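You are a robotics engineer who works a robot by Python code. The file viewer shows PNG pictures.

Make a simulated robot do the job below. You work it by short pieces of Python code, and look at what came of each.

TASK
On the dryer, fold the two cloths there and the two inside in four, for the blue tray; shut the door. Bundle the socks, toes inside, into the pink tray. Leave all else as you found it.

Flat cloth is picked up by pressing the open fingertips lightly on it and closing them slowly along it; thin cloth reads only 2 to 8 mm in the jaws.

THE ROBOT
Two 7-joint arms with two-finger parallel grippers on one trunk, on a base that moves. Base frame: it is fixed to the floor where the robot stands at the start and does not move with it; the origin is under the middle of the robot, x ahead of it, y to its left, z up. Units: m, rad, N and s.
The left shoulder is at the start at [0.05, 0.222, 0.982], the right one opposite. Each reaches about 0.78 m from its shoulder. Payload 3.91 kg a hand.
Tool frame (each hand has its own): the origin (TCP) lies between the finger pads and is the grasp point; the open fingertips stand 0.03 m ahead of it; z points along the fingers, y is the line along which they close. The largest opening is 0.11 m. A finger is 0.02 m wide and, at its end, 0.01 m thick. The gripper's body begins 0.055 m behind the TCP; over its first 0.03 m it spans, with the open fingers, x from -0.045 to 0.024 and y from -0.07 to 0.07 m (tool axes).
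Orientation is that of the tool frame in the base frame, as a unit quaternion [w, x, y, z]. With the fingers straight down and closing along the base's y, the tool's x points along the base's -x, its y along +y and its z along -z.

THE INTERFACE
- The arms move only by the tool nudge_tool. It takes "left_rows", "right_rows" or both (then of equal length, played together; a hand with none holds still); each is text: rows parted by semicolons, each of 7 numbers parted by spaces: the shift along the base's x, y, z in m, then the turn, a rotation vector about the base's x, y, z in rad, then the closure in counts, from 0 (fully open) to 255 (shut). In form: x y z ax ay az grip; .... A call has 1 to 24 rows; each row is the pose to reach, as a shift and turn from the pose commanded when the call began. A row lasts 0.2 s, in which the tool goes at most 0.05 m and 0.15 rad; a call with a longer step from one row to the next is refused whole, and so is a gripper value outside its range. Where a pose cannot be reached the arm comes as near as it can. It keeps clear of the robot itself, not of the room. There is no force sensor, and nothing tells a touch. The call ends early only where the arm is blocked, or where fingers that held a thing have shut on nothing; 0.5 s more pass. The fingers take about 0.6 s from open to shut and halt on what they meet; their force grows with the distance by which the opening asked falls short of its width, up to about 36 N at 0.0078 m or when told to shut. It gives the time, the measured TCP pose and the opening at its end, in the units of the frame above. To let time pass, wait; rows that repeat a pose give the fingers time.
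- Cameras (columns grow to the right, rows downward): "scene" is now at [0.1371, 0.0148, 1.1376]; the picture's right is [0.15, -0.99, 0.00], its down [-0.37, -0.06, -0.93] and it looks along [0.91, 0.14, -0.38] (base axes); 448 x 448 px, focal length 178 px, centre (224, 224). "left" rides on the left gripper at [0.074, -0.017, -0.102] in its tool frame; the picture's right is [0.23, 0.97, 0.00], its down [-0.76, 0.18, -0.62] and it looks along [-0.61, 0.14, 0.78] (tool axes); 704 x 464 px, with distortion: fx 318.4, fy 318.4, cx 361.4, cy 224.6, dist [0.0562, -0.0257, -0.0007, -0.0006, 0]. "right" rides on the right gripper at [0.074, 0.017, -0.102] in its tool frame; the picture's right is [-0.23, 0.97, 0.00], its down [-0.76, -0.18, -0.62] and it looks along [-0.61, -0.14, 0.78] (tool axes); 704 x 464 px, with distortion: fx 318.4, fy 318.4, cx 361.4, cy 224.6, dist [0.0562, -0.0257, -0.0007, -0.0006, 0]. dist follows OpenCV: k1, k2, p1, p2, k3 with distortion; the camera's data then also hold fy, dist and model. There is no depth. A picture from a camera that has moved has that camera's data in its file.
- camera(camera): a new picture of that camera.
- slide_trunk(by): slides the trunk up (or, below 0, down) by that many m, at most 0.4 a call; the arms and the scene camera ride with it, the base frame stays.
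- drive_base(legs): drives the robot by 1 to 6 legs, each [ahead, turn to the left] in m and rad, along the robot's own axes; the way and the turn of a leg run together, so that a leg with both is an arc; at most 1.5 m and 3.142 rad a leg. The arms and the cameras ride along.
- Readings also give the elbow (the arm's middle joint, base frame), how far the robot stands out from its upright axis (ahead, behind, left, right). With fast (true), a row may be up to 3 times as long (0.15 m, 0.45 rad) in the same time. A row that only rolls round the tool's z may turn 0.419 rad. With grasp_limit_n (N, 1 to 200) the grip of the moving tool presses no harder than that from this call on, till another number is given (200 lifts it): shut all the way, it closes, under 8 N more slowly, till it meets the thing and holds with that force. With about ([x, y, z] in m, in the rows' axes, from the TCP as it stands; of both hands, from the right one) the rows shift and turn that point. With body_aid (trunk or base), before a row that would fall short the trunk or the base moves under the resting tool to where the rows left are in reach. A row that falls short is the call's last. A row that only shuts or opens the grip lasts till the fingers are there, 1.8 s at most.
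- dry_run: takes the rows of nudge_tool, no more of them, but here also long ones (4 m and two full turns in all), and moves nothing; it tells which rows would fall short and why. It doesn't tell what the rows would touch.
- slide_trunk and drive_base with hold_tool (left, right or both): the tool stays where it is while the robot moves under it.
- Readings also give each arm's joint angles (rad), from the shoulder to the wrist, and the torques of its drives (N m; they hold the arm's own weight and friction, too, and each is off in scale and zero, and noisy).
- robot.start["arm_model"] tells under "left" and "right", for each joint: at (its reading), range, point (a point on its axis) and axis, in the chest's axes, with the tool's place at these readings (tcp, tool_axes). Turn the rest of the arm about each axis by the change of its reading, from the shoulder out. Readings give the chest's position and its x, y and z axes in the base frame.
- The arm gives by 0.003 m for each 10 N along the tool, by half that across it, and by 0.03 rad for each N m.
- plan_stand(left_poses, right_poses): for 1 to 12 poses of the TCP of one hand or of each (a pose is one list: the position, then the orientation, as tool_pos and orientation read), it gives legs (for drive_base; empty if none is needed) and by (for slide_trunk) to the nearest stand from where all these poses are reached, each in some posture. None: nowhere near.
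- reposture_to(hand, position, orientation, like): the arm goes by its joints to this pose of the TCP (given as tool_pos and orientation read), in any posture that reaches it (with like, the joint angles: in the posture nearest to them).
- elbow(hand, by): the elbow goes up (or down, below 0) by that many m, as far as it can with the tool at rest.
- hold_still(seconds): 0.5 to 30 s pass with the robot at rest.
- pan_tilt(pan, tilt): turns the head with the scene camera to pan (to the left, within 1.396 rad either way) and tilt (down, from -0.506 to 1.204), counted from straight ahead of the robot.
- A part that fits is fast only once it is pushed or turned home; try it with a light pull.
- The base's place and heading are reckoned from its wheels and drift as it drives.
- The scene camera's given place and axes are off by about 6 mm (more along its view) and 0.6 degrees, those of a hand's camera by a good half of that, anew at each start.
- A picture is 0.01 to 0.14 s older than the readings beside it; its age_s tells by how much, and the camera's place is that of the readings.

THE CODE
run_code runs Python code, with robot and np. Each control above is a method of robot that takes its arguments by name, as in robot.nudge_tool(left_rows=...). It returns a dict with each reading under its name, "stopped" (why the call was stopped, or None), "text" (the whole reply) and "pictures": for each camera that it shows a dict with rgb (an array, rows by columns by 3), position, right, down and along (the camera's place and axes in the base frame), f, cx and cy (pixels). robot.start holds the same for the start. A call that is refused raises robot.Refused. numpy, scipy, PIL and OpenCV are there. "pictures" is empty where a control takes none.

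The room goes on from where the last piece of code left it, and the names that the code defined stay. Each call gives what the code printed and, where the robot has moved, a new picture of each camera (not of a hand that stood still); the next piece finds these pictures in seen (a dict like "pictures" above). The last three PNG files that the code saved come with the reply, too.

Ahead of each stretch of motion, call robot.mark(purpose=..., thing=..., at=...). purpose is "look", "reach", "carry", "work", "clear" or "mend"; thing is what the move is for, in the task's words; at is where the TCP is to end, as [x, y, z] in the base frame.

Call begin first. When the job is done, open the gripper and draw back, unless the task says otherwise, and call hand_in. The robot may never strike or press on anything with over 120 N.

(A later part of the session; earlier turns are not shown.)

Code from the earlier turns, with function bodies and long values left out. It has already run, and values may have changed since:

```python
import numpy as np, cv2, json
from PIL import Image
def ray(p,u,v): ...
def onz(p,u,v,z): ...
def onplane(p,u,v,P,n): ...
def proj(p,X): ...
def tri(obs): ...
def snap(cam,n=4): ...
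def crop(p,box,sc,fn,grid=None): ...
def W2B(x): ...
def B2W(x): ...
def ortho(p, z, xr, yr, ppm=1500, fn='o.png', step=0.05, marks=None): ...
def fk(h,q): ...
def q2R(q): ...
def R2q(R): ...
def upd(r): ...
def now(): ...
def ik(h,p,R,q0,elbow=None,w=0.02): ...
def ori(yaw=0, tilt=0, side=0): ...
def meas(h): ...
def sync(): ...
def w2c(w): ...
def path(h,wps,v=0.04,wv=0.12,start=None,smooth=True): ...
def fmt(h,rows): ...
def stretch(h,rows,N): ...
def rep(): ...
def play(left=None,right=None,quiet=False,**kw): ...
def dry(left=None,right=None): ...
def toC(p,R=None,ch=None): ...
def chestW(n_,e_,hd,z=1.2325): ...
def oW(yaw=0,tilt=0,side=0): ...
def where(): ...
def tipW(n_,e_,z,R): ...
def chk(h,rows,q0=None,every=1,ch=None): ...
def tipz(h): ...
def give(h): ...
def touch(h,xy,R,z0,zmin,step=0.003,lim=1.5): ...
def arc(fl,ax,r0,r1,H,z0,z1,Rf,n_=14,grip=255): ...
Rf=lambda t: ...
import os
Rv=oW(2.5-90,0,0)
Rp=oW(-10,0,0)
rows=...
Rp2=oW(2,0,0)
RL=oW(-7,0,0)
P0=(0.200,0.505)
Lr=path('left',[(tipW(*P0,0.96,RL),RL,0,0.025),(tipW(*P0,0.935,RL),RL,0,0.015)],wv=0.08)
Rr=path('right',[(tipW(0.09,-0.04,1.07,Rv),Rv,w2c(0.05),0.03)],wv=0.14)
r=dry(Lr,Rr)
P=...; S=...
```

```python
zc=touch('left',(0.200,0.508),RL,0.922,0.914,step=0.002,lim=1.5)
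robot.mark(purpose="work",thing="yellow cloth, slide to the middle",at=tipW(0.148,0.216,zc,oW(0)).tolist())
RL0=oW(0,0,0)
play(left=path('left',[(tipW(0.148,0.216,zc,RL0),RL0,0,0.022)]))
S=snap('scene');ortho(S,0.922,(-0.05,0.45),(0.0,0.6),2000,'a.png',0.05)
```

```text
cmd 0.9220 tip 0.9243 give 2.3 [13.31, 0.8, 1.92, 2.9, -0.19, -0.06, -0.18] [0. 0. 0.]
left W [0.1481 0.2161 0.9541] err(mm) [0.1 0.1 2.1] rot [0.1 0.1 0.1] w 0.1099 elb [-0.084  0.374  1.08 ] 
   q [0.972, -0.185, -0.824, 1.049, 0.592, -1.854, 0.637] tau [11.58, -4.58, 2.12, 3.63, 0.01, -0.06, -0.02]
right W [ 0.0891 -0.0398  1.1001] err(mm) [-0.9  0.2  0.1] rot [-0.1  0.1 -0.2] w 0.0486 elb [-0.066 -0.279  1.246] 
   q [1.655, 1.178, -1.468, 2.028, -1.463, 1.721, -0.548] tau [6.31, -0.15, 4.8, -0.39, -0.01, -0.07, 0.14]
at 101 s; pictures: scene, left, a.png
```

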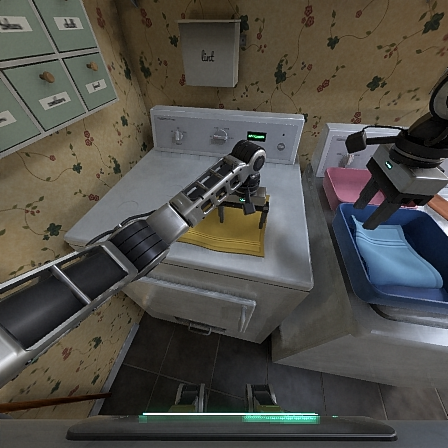

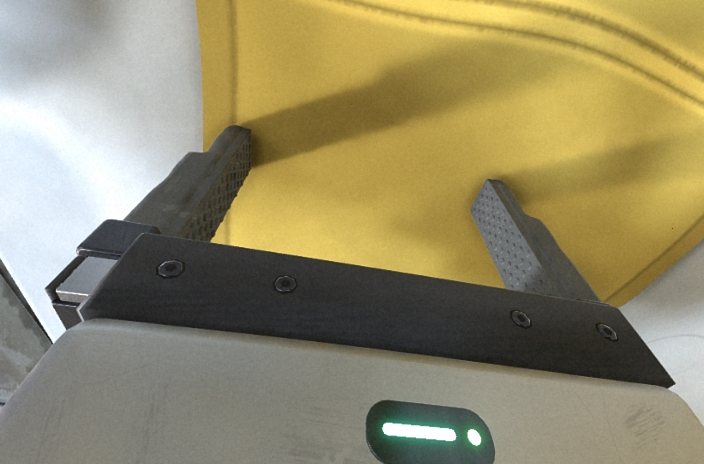

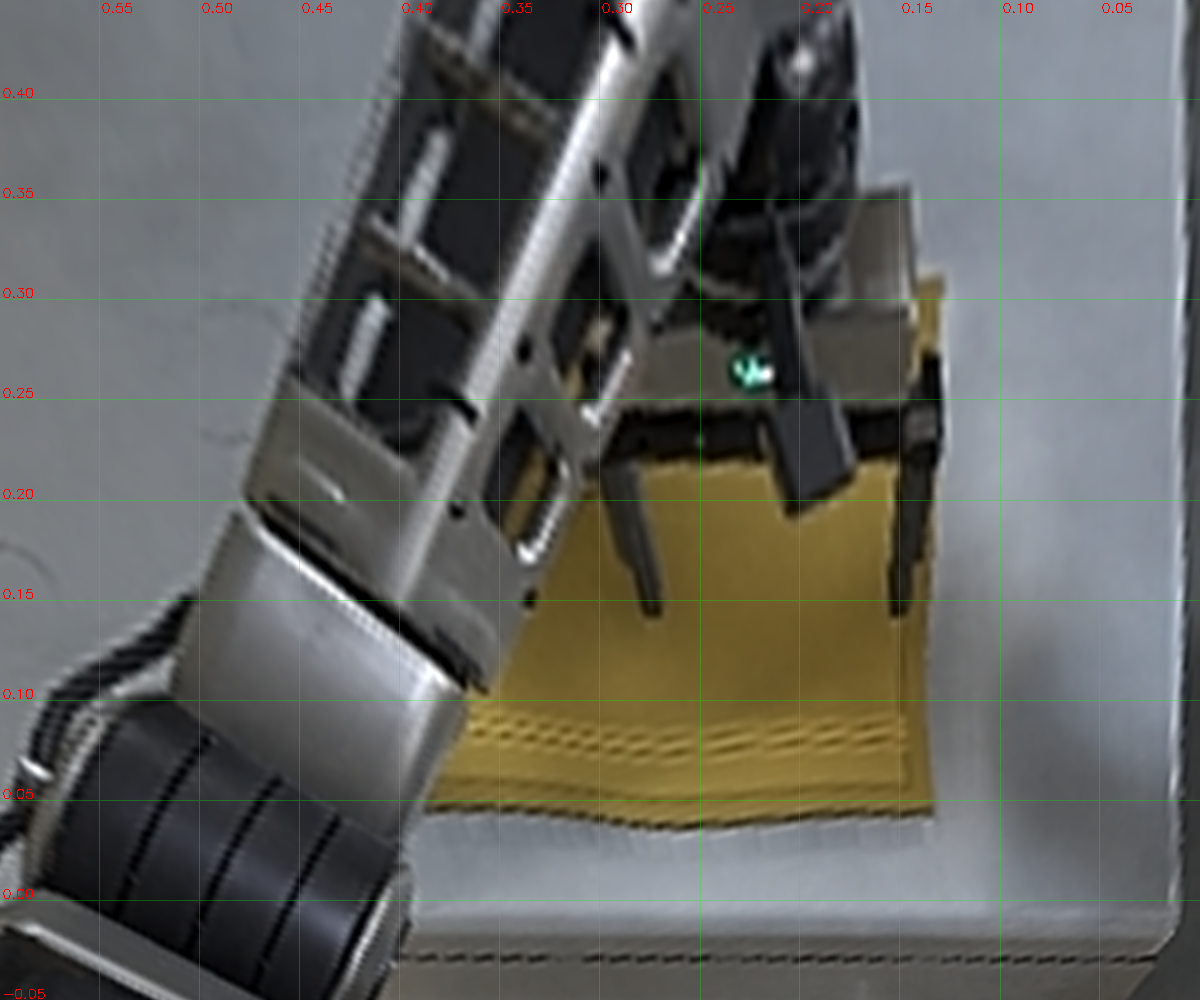

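```python
Rg=oW(-90,0,3)
gL=(0.060,0.355);gR=(0.060,0.178)
robot.mark(purpose="reach",thing="yellow cloth, near corners",at=tipW(*gR,0.922,Rg).tolist())
Lr=path('left',[(tipW(0.143,0.225,0.95,oW(-8)),oW(-8),0,0.02),(tipW(*gL,0.96,Rg),Rg,w2c(0.05),0.03),(tipW(*gL,0.94,Rg),Rg,w2c(0.05),0.02)],wv=0.14)
Rr=path('right',[(tipW(0.08,0.0,1.05,Rg),Rg,w2c(0.05),0.01),(tipW(*gR,0.965,Rg),Rg,w2c(0.05),0.028),(tipW(*gR,0.94,Rg),Rg,w2c(0.05),0.025)])
print(len(Lr),len(Rr));chk('left',Lr,every=4);r=dry(Lr,Rr)
if 'every row' in r['text']:
    play(Lr,Rr)
    P=snap('right',2);Q=snap('left',2)
    ortho(P,0.924,(-0.03,0.2),(0.08,0.3),3000,'t.png',0.025);a=np.array(Image.open('t.png'));ortho(Q,0.924,(-0.03,0.2),(0.25,0.47),3000,'t.png',0.025);b=np.array(Image.open('t.png'));os.remove('t.png')
    Image.fromarray(np.hstack([b,a])).save('a.png')
```

```text
14 14
0 [0.146 0.22  0.966] [ 0.98 -0.16 -0.82  1.1   0.62 -1.89  0.58] err 0.0000 0.000 elb [-0.08  0.38  1.08]
4 [0.12  0.26  0.983] [ 0.96  0.01 -0.87  1.36  0.74 -1.97  0.2 ] err 0.0000 0.000 elb [-0.09  0.43  1.07]
8 [0.089 0.308 0.986] [ 0.94  0.22 -0.91  1.61  0.87 -1.98 -0.24] err 0.0000 0.000 elb [-0.11  0.49  1.07]
12 [0.058 0.355 0.99 ] [ 0.93  0.44 -0.93  1.81  1.   -1.94 -0.73] err 0.0000 0.000 elb [-0.14  0.55  1.08]
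13 [0.058 0.355 0.97 ] [ 0.89  0.45 -0.95  1.79  0.97 -1.89 -0.74] err 0.0000 0.000 elb [-0.15  0.55  1.07]
every row is in reach
left W [0.0582 0.3555 0.9703] err(mm) [-0.3  0.5  0.3] rot [-0.2 -0.   0.2] w 0.05 elb [-0.136  0.574  1.114] 
   q [1.084, 0.539, -1.197, 1.798, 1.143, -1.723, -0.639] tau [12.13, 0.1, 5.89, 2.71, -0.23, -0.17, -0.08]
right W [0.0579 0.178  0.9701] err(mm) [-0.5 -0.   0.1] rot [-0.1  0.   0. ] w 0.0486 elb [ 0.039 -0.108  1.192] 
   q [1.429, 0.49, -1.649, 1.88, -1.787, 1.475, 0.044] tau [7.96, 0.9, 4.89, 1.95, -0.16, -0.17, 0.15]
at 104 s; pictures: scene, right, left, a.png
```

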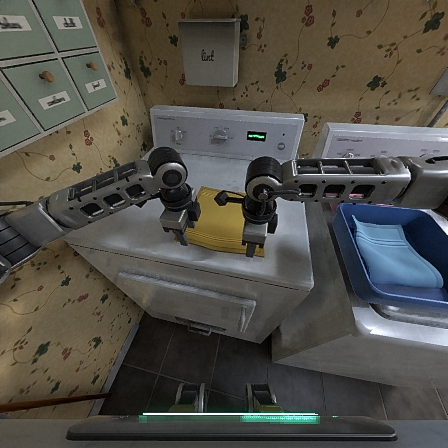

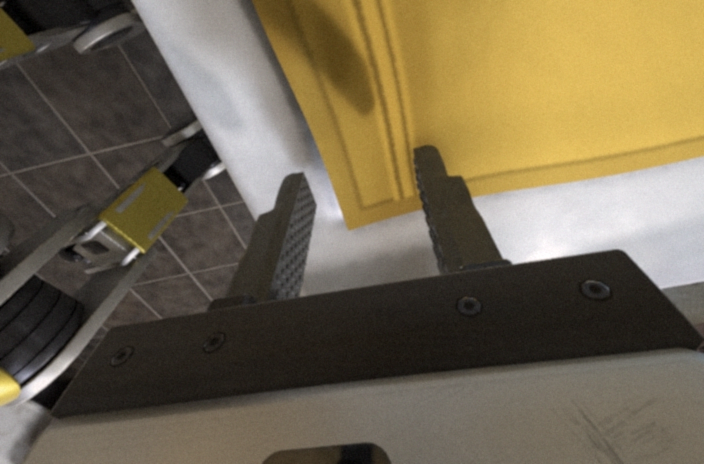

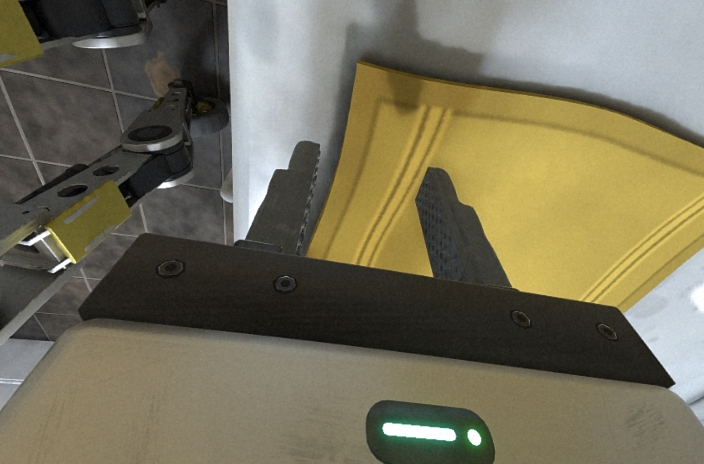

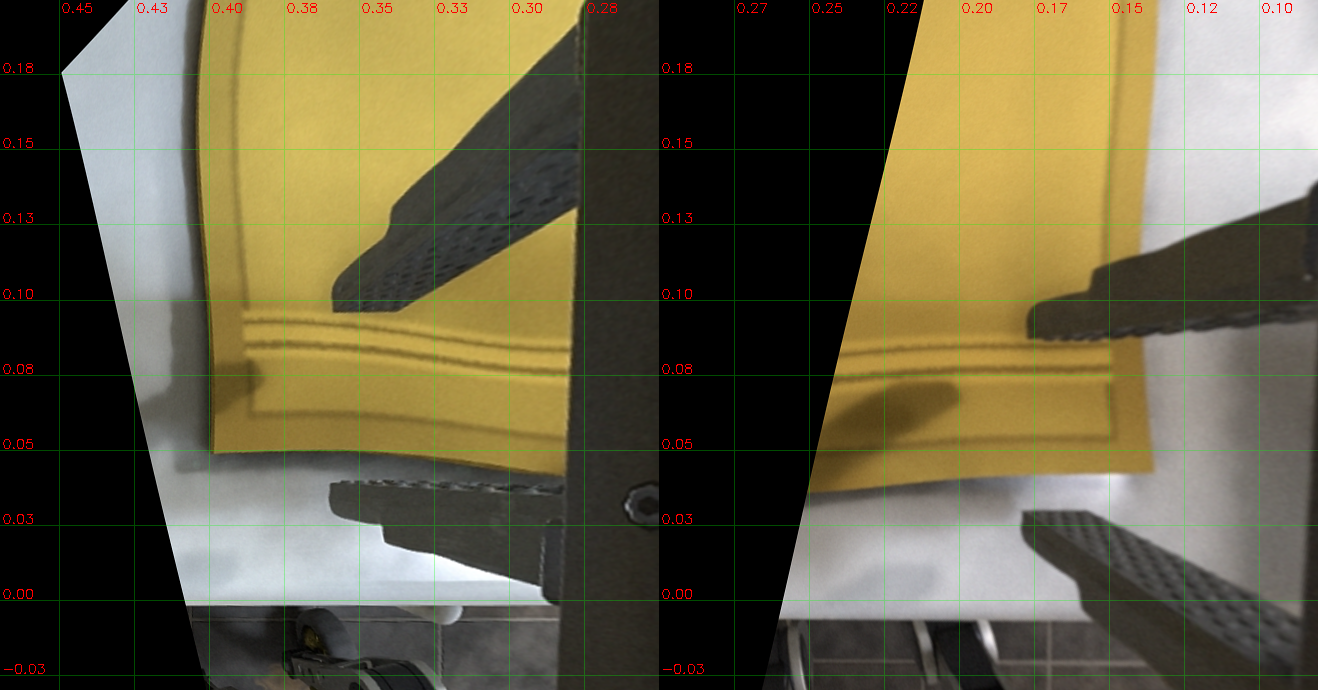

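```python
gL=(0.066,0.357);gR=(0.063,0.178)
def both(wl,wr,**k):
    return path('left',wl,**k),path('right',wr,**k)
play(*both([(tipW(*gL,0.9205,Rg),Rg,None,0.01)],[(tipW(*gR,0.9205,Rg),Rg,None,0.01)]),quiet=True)
print(give('left'),give('right'),tipz('left'),tipz('right'))
play(*both([(None,None,255,0.04,9),(None,None,255,0.04,2)],[(None,None,255,0.04,9),(None,None,255,0.04,2)]))
```

```text
1.741113957362983 2.341113957362917 0.9222461483528519 0.9228461073099172
left W [0.0644 0.3565 0.9532] err(mm) [-0.1 -0.5  2.7] rot [-0.5 -0.5  0. ] w 0.0062 elb [-0.137  0.572  1.108] 
   q [1.059, 0.534, -1.215, 1.761, 1.105, -1.679, -0.667] tau [9.29, 0.88, 3.2, 2.12, 0.02, -0.41, -0.05]
right W [0.0621 0.1787 0.9537] err(mm) [0.7 0.7 3.2] rot [ 0.1 -0.3  0.1] w 0.0062 elb [ 0.038 -0.108  1.183] 
   q [1.398, 0.485, -1.667, 1.85, -1.822, 1.443, 0.026] tau [6.34, -0.09, 3.56, 1.94, 0.24, -0.26, 0.13]
at 118 s; pictures: scene, right, left
```

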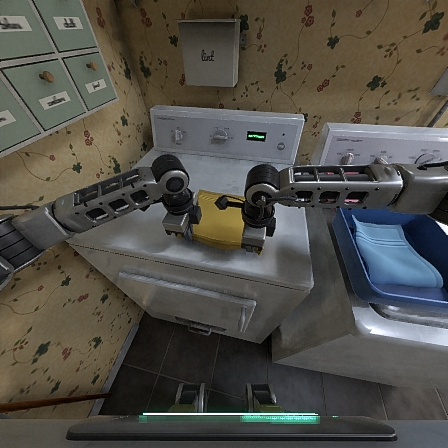

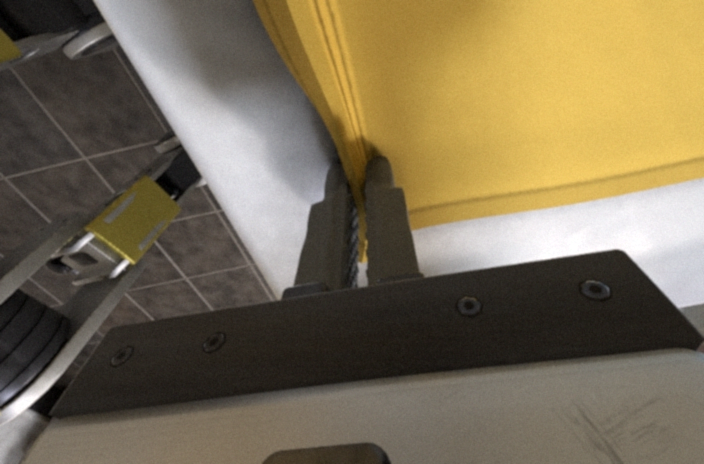

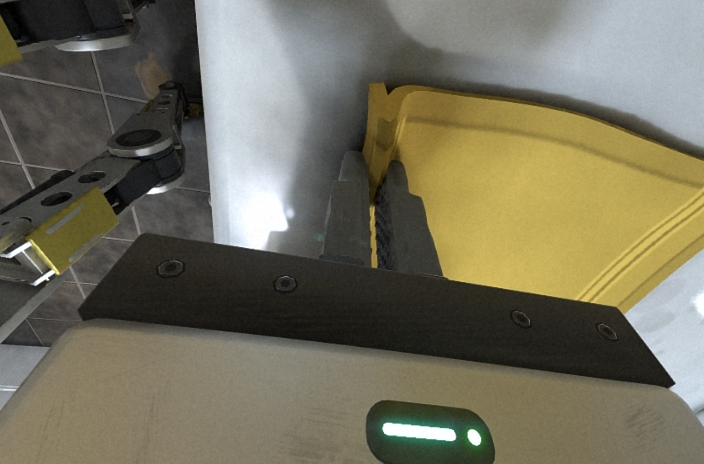

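```python
ax=np.array([1.,0]);robot.mark(purpose="work",thing="yellow cloth, first fold",at=tipW(0.115,0.178,0.95,Rg).tolist())
Rf=lambda t: oW(-90,0,3-28*t)
def fold1(g,e_):
    return [(tipW(g[0]-0.012,e_,0.935,Rg),Rg,255,0.012),(tipW(-0.05,e_,0.945,Rg),Rg,255,0.025)]+arc(np.array([0.036,e_]),ax,0.086,0.078,0.055,0.945,0.952,Rf,n_=11)
Lr,Rr=both(fold1(gL,gL[1]),fold1(gR,gR[1]))
r=dry(Lr,Rr)
if 'every row' in r['text']:
    play(Lr,Rr)
    P=snap('right',2);Q=snap('left',2);S=snap('scene');crop(S,(160,170,290,280),9,'b.png')
    ortho(P,0.924,(-0.03,0.22),(0.08,0.3),3000,'t.png',0.025);a=np.array(Image.open('t.png'));ortho(Q,0.924,(-0.03,0.22),(0.25,0.47),3000,'t.png',0.025);b=np.array(Image.open('t.png'));os.remove('t.png')
    Image.fromarray(np.hstack([b,a])).save('a.png')
```

```text
every row is in reach
left W [0.1265 0.357  0.9792] err(mm) [-0.1  0.   0. ] rot [-0.1  0.1  0.1] w 0.0059 elb [-0.057  0.472  1.181] 
   q [1.395, 0.138, -1.51, 0.819, 1.625, -1.862, -1.072] tau [15.82, -0.76, 3.24, 0.91, -0.1, -0.46, -0.12]
right W [0.1268 0.1783 0.9786] err(mm) [ 0.1  0.3 -0.6] rot [-0.2  0.2 -0.2] w 0.0059 elb [ 0.044 -0.058  1.178] 
   q [1.379, 0.316, -1.52, 1.145, -1.358, 1.714, -0.518] tau [9.91, 0.05, 4.33, 1.52, 0.23, 0.16, 0.12]
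at 123 s; pictures: scene, right, left, b.png, a.png
```

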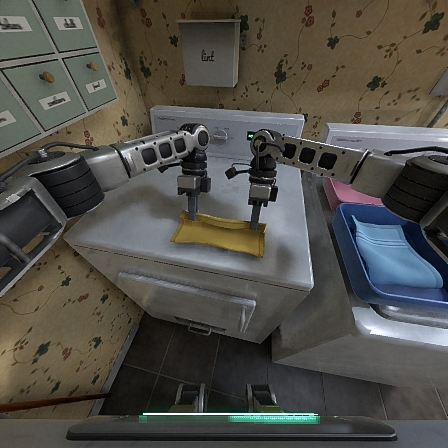

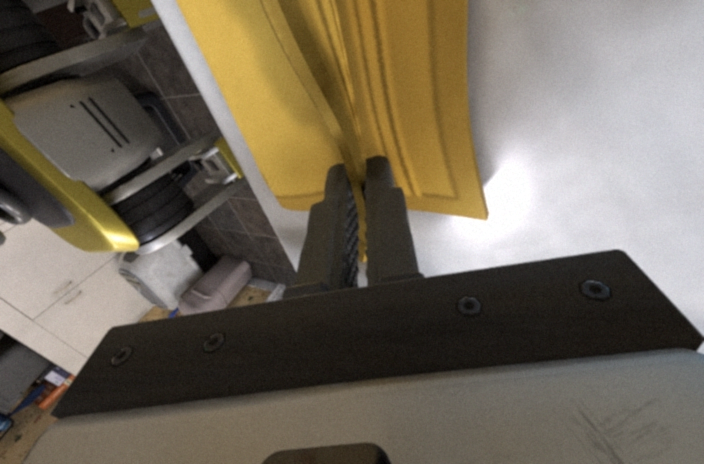

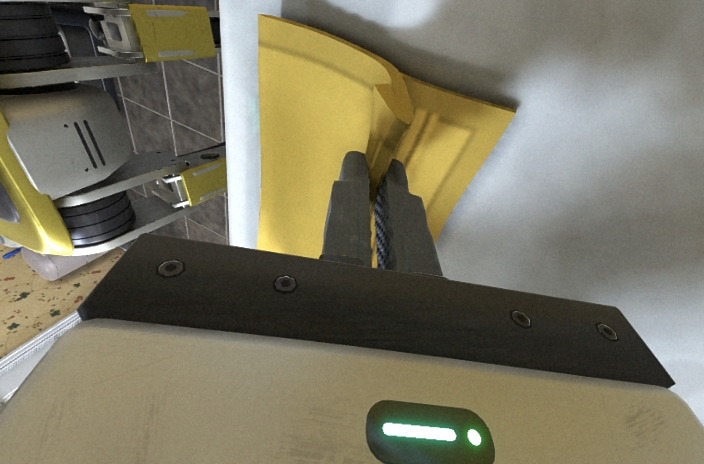

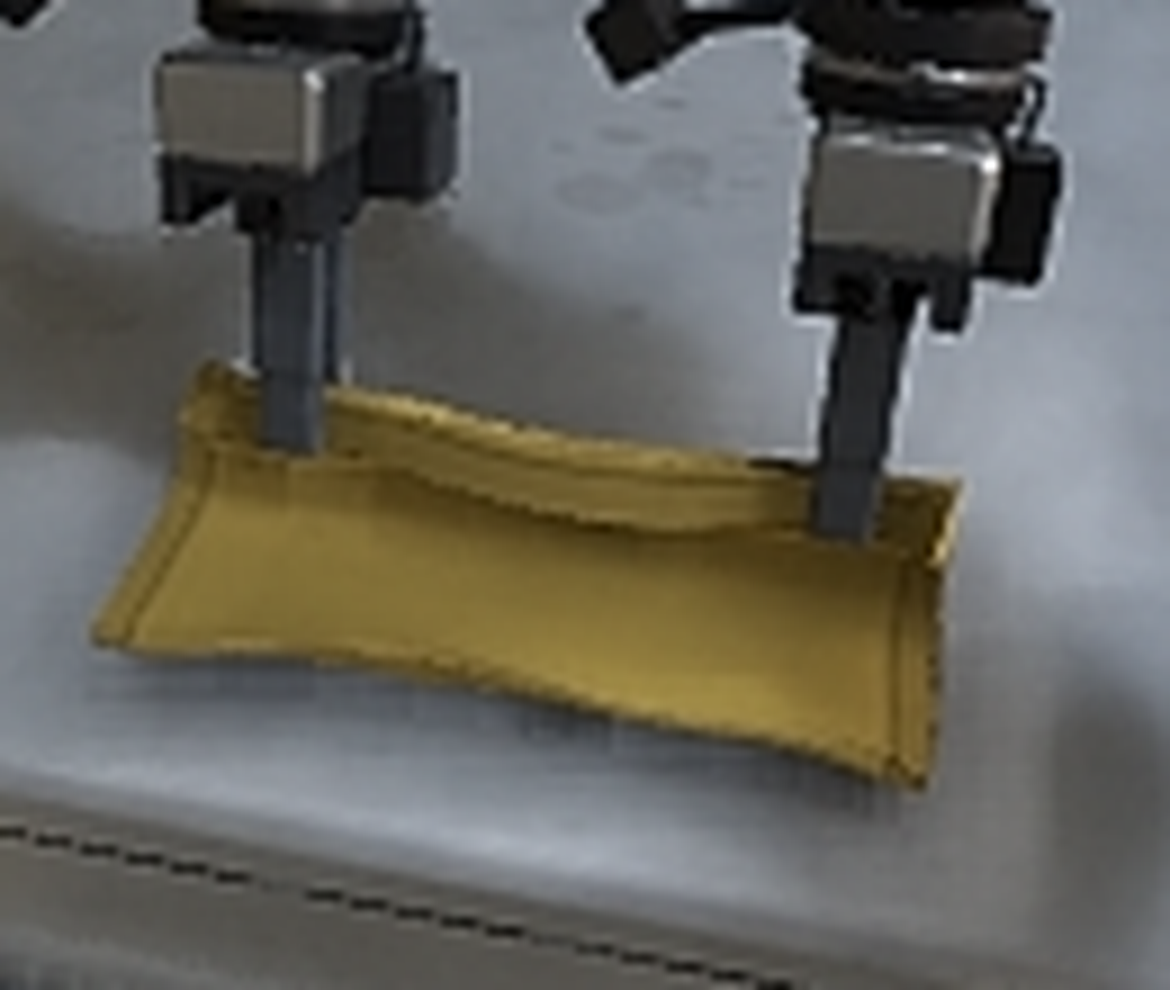

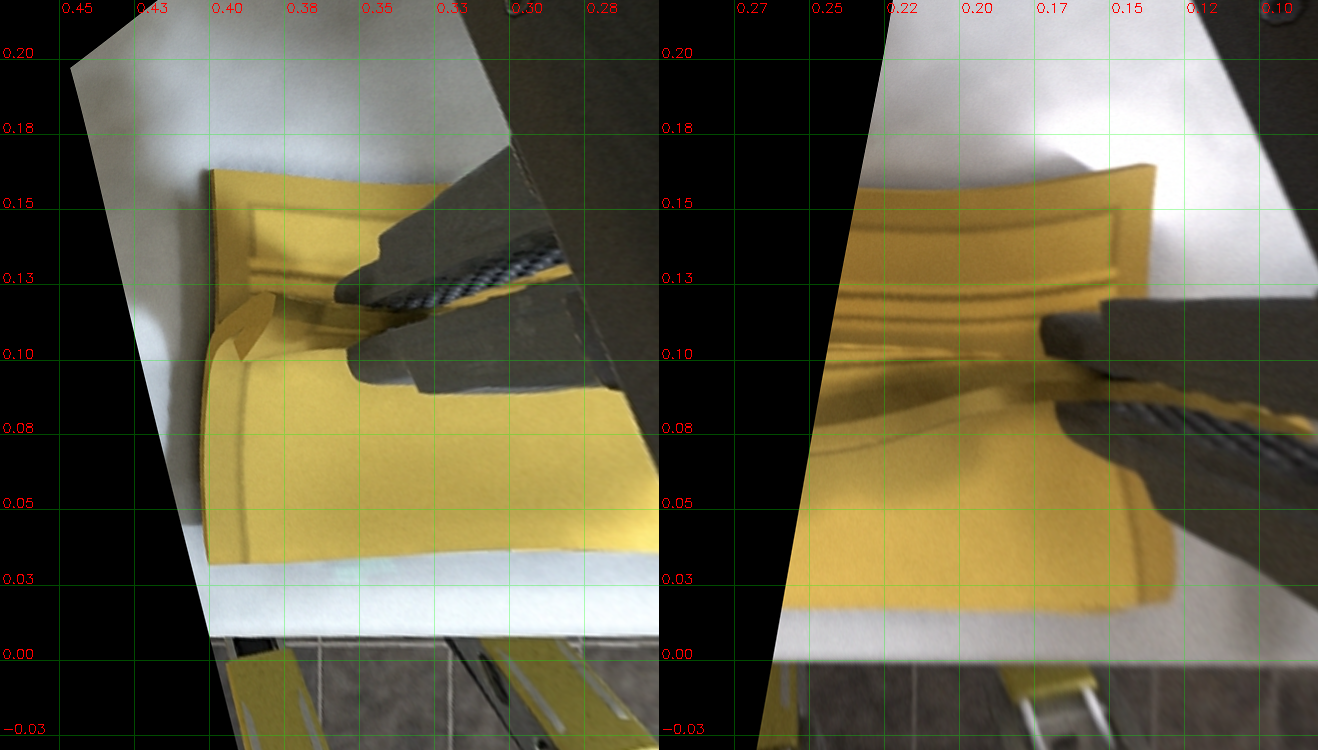

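```python
R1=oW(-90,0,-3)
def rel(e_): return [(None,None,w2c(0.04),0.04,3),(tipW(0.175,e_,0.955,R1),R1,w2c(0.04),0.02),(tipW(0.19,e_,0.985,R1),R1,w2c(0.045),0.02)]
robot.mark(purpose="clear",thing="yellow cloth",at=tipW(0.19,0.178,0.985,R1).tolist())
play(*both(rel(gL[1]),rel(gR[1])),quiet=True)
RL=oW(0,0,-4);Rw=oW(-90,0,20)
robot.mark(purpose="reach",thing="yellow cloth, left end",at=tipW(0.10,0.375,0.925,RL).tolist())
Lr,Rr=both([(tipW(0.105,0.385,0.975,RL),RL,w2c(0.06),0.03)],[(tipW(0.12,-0.03,1.05,Rw),Rw,w2c(0.085),0.03)],wv=0.14)
r=dry(Lr,Rr)
if 'every row' in r['text']:
    play(Lr,Rr)
    Q=snap('left',2);S=snap('scene');crop(S,(160,170,290,280),9,'b.png')
    ortho(Q,0.93,(-0.03,0.22),(0.1,0.47),2500,'t.png',0.025);a=np.array(Image.open('t.png'));ortho(S,0.93,(-0.03,0.22),(0.1,0.47),2500,'t.png',0.025);b=np.array(Image.open('t.png'));os.remove('t.png')
    Image.fromarray(np.vstack([a,b])).save('a.png')
```

```text
every row is in reach
left W [0.1049 0.387  1.005 ] err(mm) [-0.1 -0.1  0.1] rot [-0.  -0.1  0.1] w 0.0591 elb [-0.117  0.584  1.188] 
   q [1.388, 0.569, -1.433, 1.552, 1.464, -1.557, 0.764] tau [14.46, 0.3, 6.13, 0.82, 0.02, -0.22, -0.12]
right W [ 0.109  -0.0292  1.0782] err(mm) [-0.7  0.8  0. ] rot [-0.   0.1  0.2] w 0.0848 elb [-0.079 -0.289  1.236] 
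   q [1.592, 1.239, -1.501, 2.225, -1.833, 1.51, -0.38] tau [5.81, -0.11, 4.67, -0.31, -0.22, -0.11, 0.17]
at 138 s; pictures: scene, right, left, b.png, a.png
```

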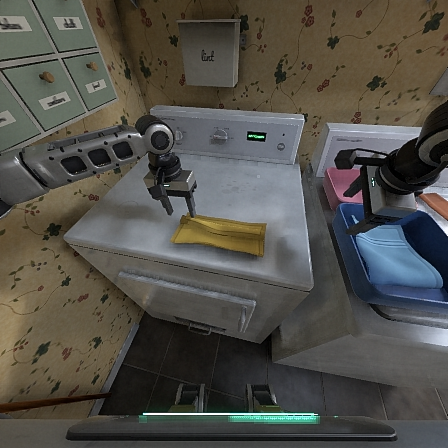

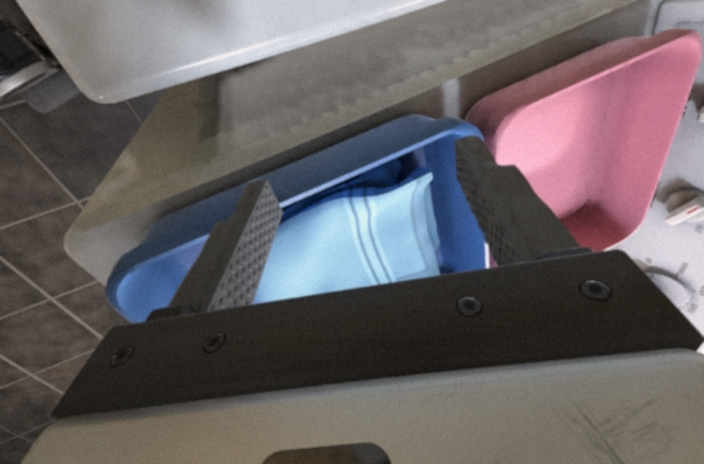

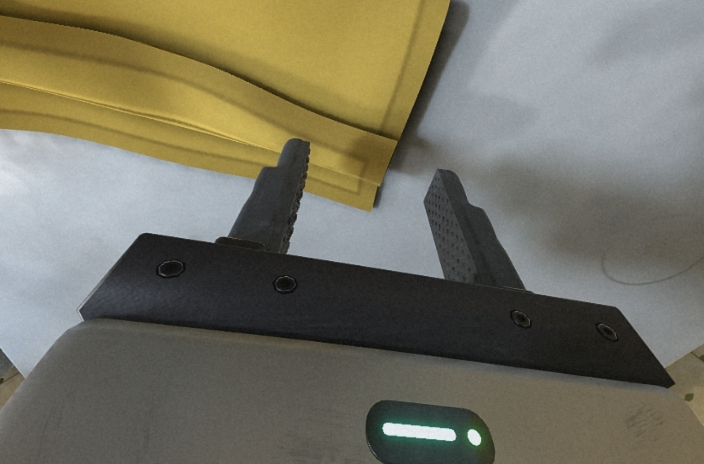

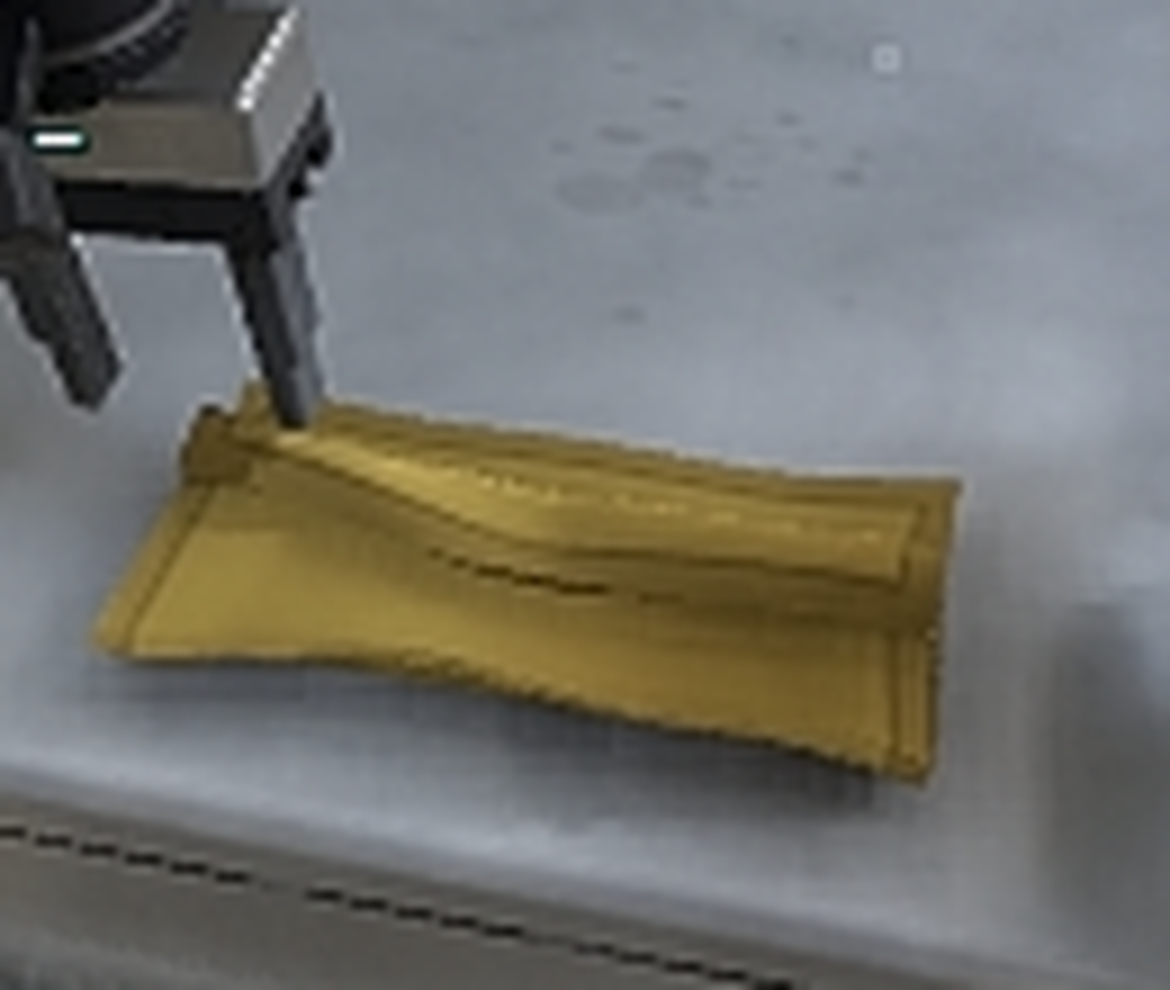

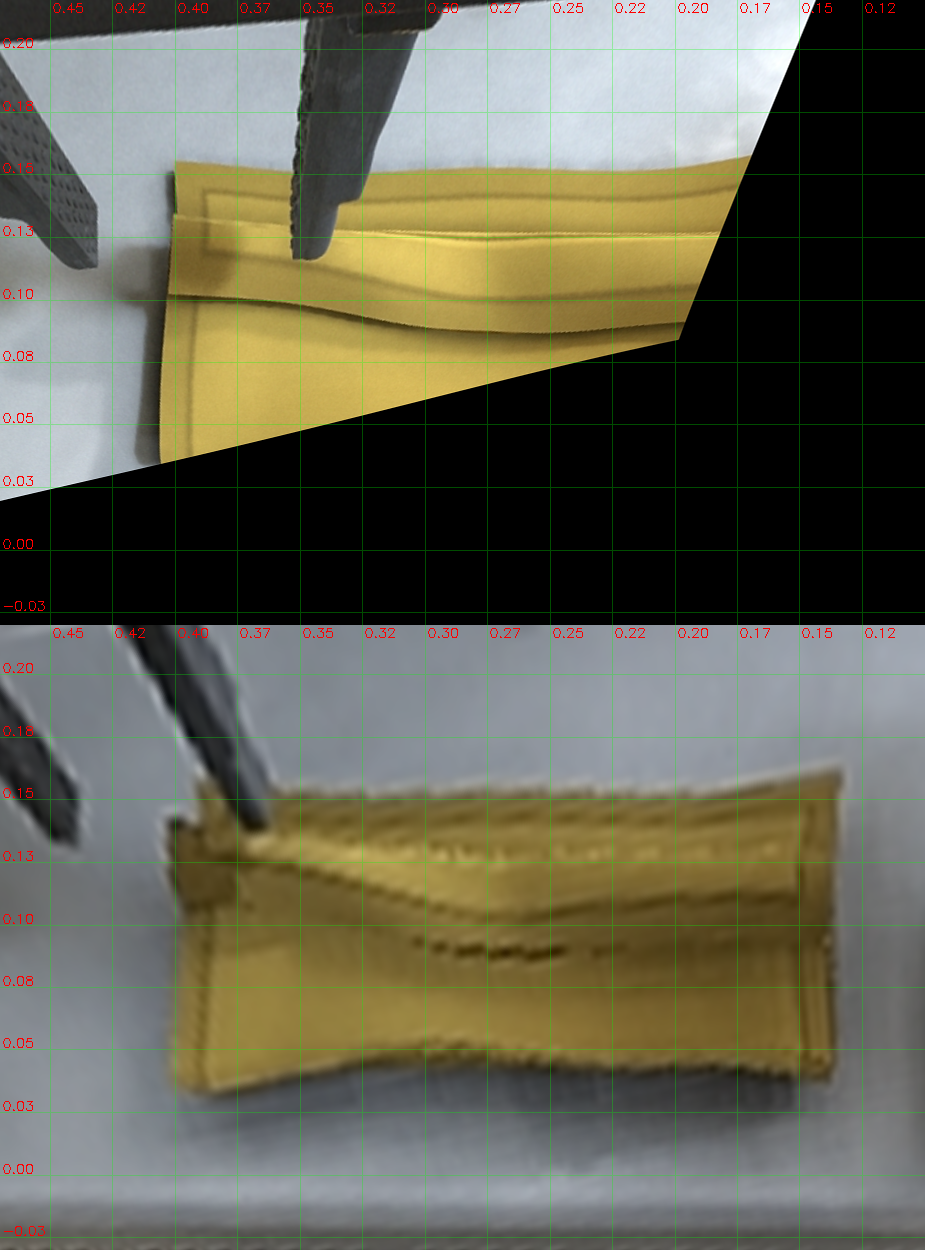

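```python
R0W=oW(0,0,0);R10=oW(0,10,0)
robot.mark(purpose="mend",thing="yellow cloth, stroke the hem flat",at=tipW(0.175,0.275,0.935,R0W).tolist())
Lr=path('left',[(tipW(0.072,0.28,0.96,R0W),R0W,0,0.028),(tipW(0.072,0.278,0.933,R0W),R0W,0,0.014),(tipW(0.165,0.278,0.934,R10),R10,0,0.014),(tipW(0.18,0.285,0.965,R10),R10,0,0.018)])
play(left=Lr)
Q=snap('left',2);S=snap('scene');crop(S,(160,170,290,280),9,'b.png')
ortho(Q,0.93,(-0.03,0.22),(0.1,0.47),2500,'t.png',0.025);a=np.array(Image.open('t.png'));ortho(S,0.93,(-0.03,0.22),(0.1,0.47),2500,'t.png',0.025);b=np.array(Image.open('t.png'));os.remove('t.png')
Image.fromarray(np.vstack([a,b])).save('a.png')
```

```text
left W [0.1746 0.2853 0.9945] err(mm) [-0.2  0.3 -0. ] rot [0.1 0.3 0.2] w 0.1099 elb [-0.062  0.49   1.188] 
   q [1.412, 0.197, -1.499, 1.26, 1.283, -1.45, 0.864] tau [14.85, -0.95, 5.8, 0.77, -0.19, -0.04, -0.14]
right W [ 0.1095 -0.03    1.078 ] err(mm) [-0.3  0.  -0.2] rot [0.  0.3 0.1] w 0.0848 elb [-0.08  -0.289  1.237] 
   q [1.592, 1.239, -1.501, 2.222, -1.833, 1.51, -0.382] tau [5.49, 0.45, 4.71, 0.05, -0.24, -0.21, 0.14]
at 141 s; pictures: scene, left, b.png, a.png
```

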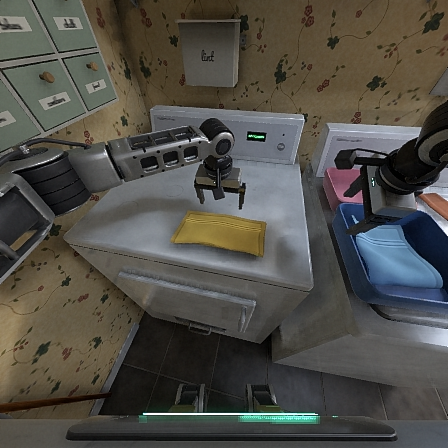

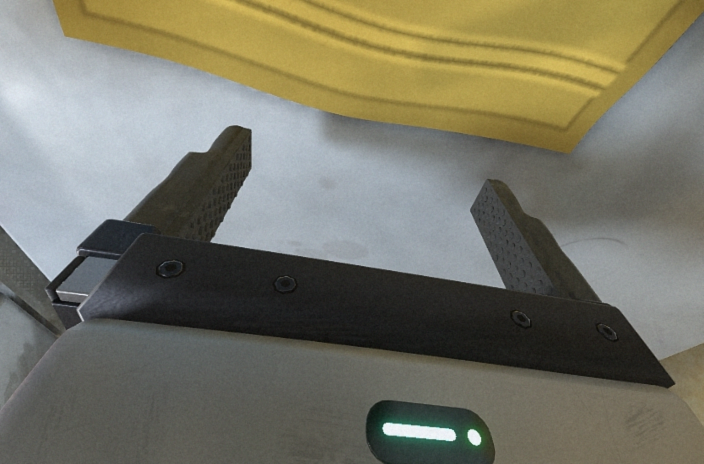

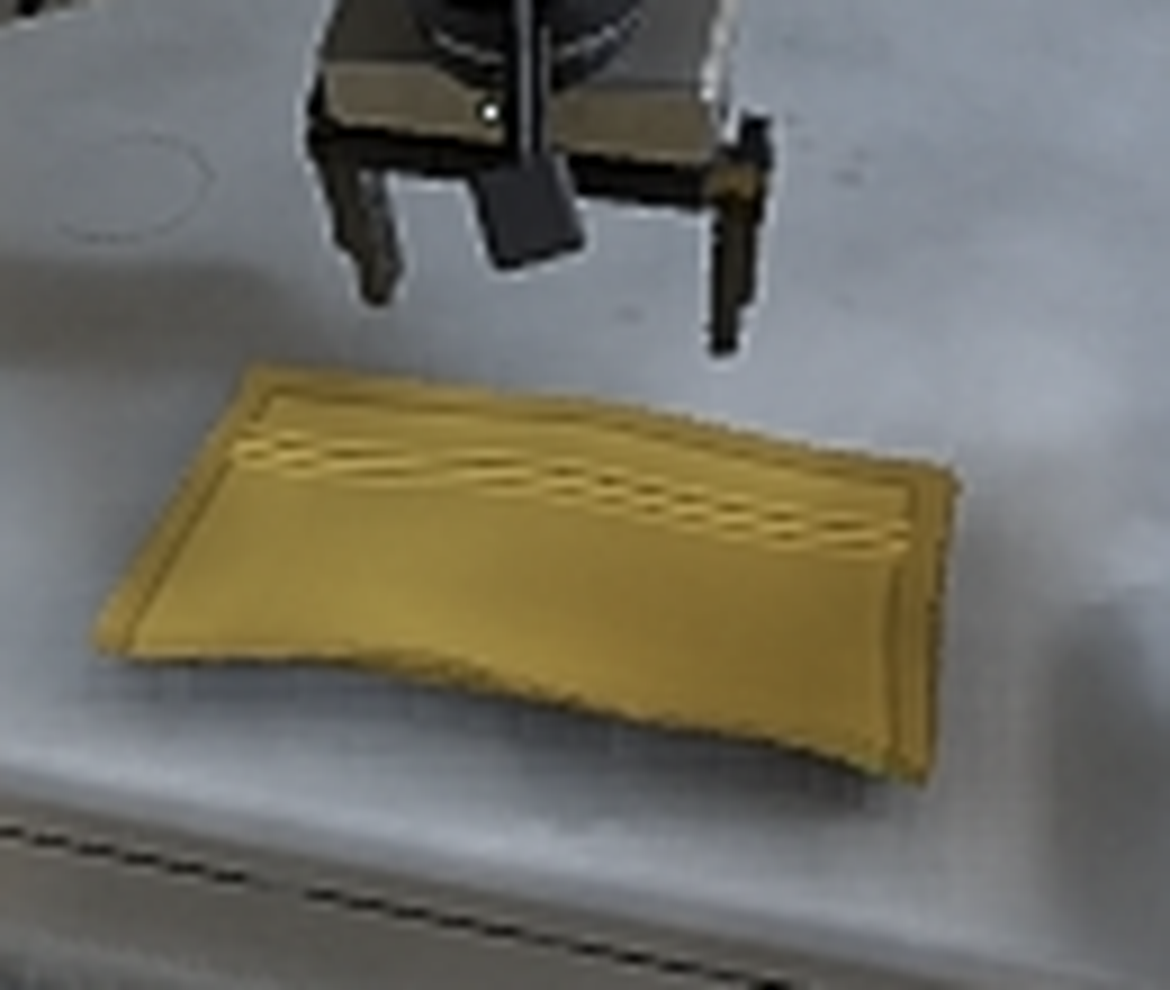

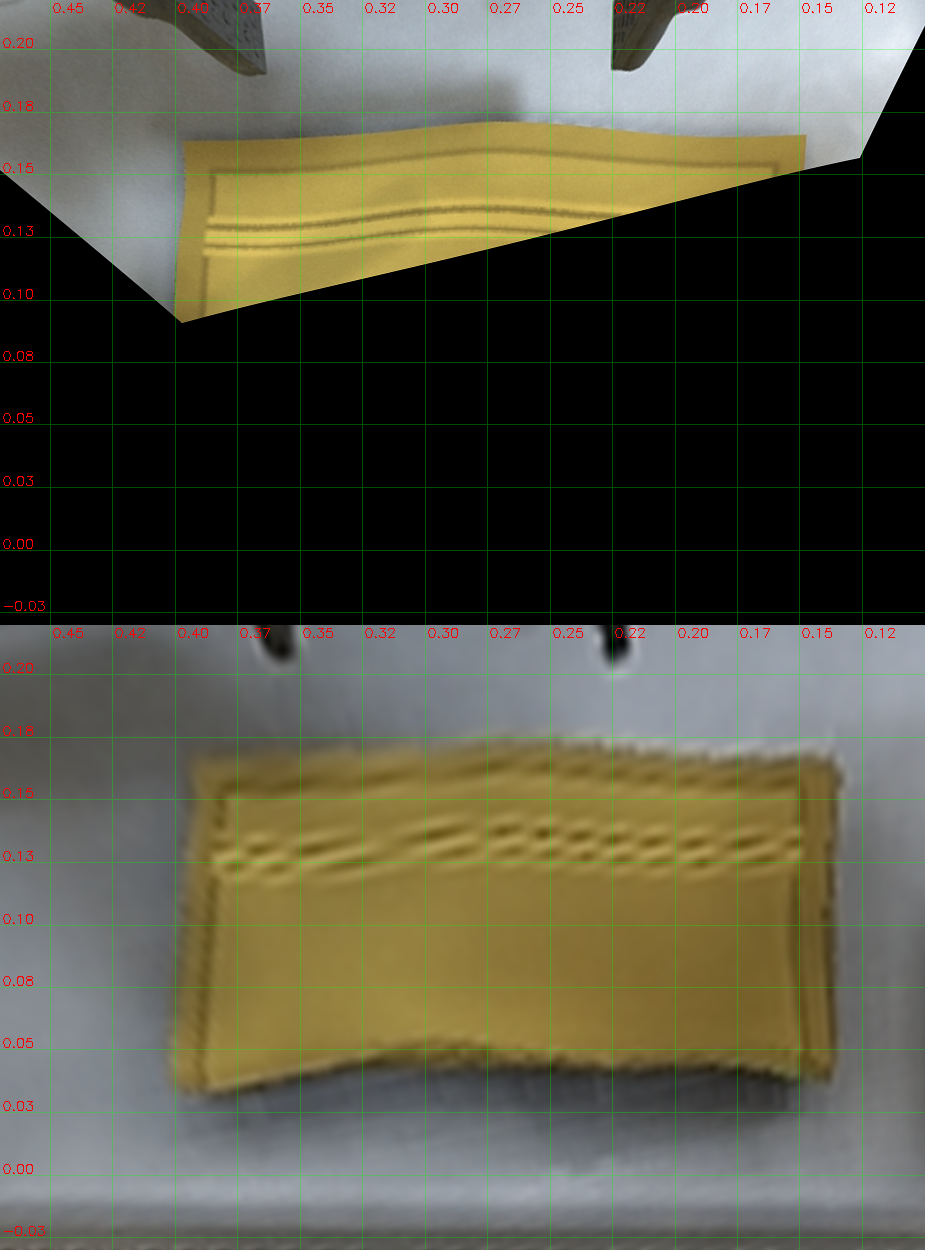

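```python
RL=oW(-2,0,-5);g=np.array([0.098,0.378])
robot.mark(purpose="reach",thing="yellow cloth, left end",at=tipW(*g,0.923,RL).tolist())
play(left=path('left',[(tipW(0.105,0.378,0.96,RL),RL,w2c(0.058),0.028),(tipW(*g,0.935,RL),RL,w2c(0.058),0.015),(tipW(*g,0.9225,RL),RL,w2c(0.058),0.01)]),quiet=True)
print(give('left'),tipz('left'));Q=snap('left',2);Image.fromarray(Q['rgb']).save('c.png')
RL2=oW(-2,0,-8)
play(left=path('left',[(tipW(*g,0.923,RL2),RL2,255,0.04,10),(None,None,255,0.04,2)]))
```

```text
1.8141590572477995 0.9243110001110002
left W [0.0982 0.3818 0.9551] err(mm) [ 0.1 -0.3  2.4] rot [-0.5  0.  -0.2] w 0.01 elb [-0.127  0.588  1.16 ] 
   q [1.279, 0.59, -1.443, 1.541, 1.442, -1.429, 0.686] tau [10.99, 0.38, 4.29, 0.96, -0.28, -0.1, -0.12]
right W [ 0.1092 -0.0301  1.0782] err(mm) [-0.6 -0.1  0. ] rot [0.  0.3 0.1] w 0.0848 elb [-0.08  -0.289  1.236] 
   q [1.593, 1.239, -1.501, 2.222, -1.829, 1.511, -0.384] tau [5.51, 0.15, 4.69, 0.04, -0.29, -0.19, 0.15]
at 146 s; pictures: scene, left, c.png
```

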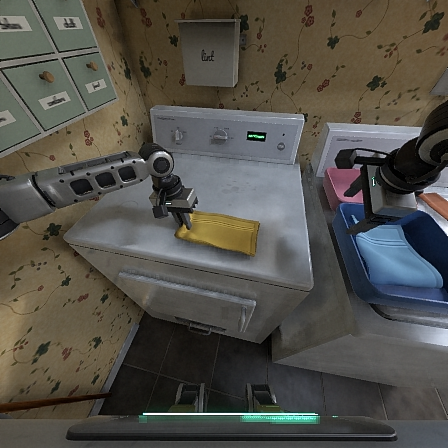

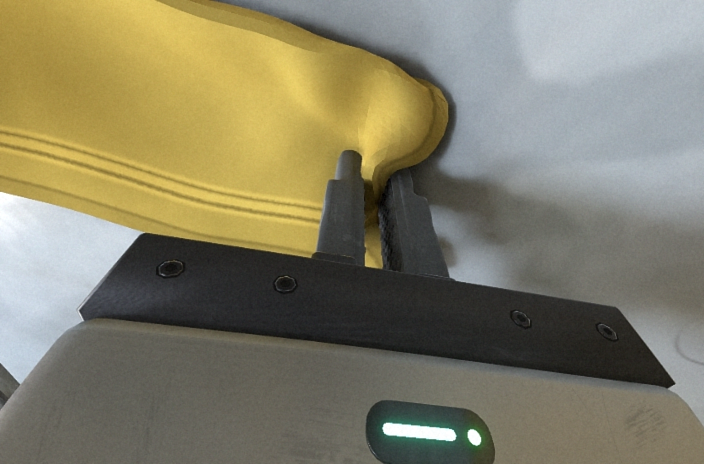

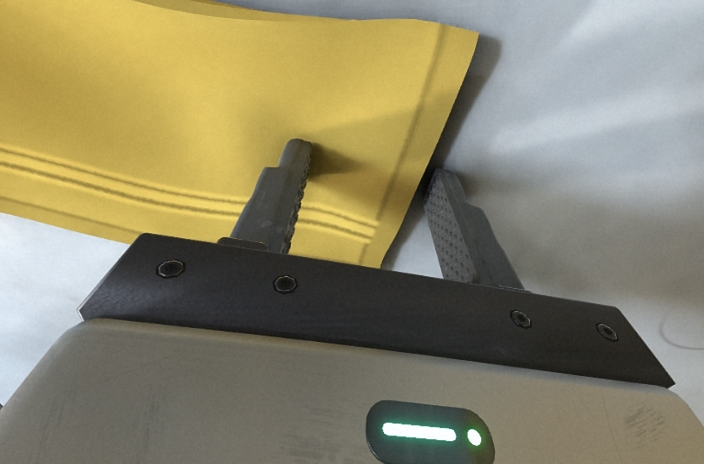

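```python
S=snap('scene',2);print([B2W(onz(S,u,v,0.928)) for u,v in ((259,223),(255,255))])
ax=np.array([0,-1.]);robot.mark(purpose="work",thing="yellow cloth, second fold",at=tipW(0.1,0.22,0.95,RL).tolist())
Rf=lambda t: oW(0,0,-8+40*t)
Lr=path('left',[(tipW(0.098,0.376,0.936,RL2),RL2,255,0.012)]+arc(np.array([0.099,0.296]),ax,0.08,0.08,0.055,0.936,0.95,Rf,n_=12))
Rr=path('right',[(tipW(0.11,-0.12,1.06,Rw),Rw,None,0.015),(None,None,None,0.04,6)])
r=dry(Lr,Rr)
if 'every row' in r['text']:
    play(Lr,Rr)
    Q=snap('left',2);S=snap('scene');crop(S,(180,180,290,280),10,'b.png')
    ortho(Q,0.926,(-0.03,0.22),(0.1,0.4),3000,'a.png',0.025)
```

```text
[array([0.1595, 0.157 , 0.928 ]), array([0.0411, 0.1585, 0.928 ])]
every row is in reach
left W [0.0988 0.1998 0.9759] err(mm) [-0.2 -0.3  0.5] rot [-0.2 -0.1  0.1] w 0.01 elb [-0.048  0.341  1.198] 
   q [1.459, -0.309, -1.791, 0.983, 1.328, -1.852, 1.089] tau [12.15, -1.84, 3.44, -0.27, -0.41, -0.59, -0.12]
right W [ 0.0996 -0.1197  1.0884] err(mm) [-0.2  0.3  0.2] rot [0.  0.3 0.1] w 0.0848 elb [-0.161 -0.329  1.236] 
   q [1.587, 1.543, -1.457, 2.22, -1.761, 1.456, -0.686] tau [3.72, 0.4, 4.75, -0.03, -0.24, -0.29, 0.14]
at 149 s; pictures: scene, right, left, b.png, a.png
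```

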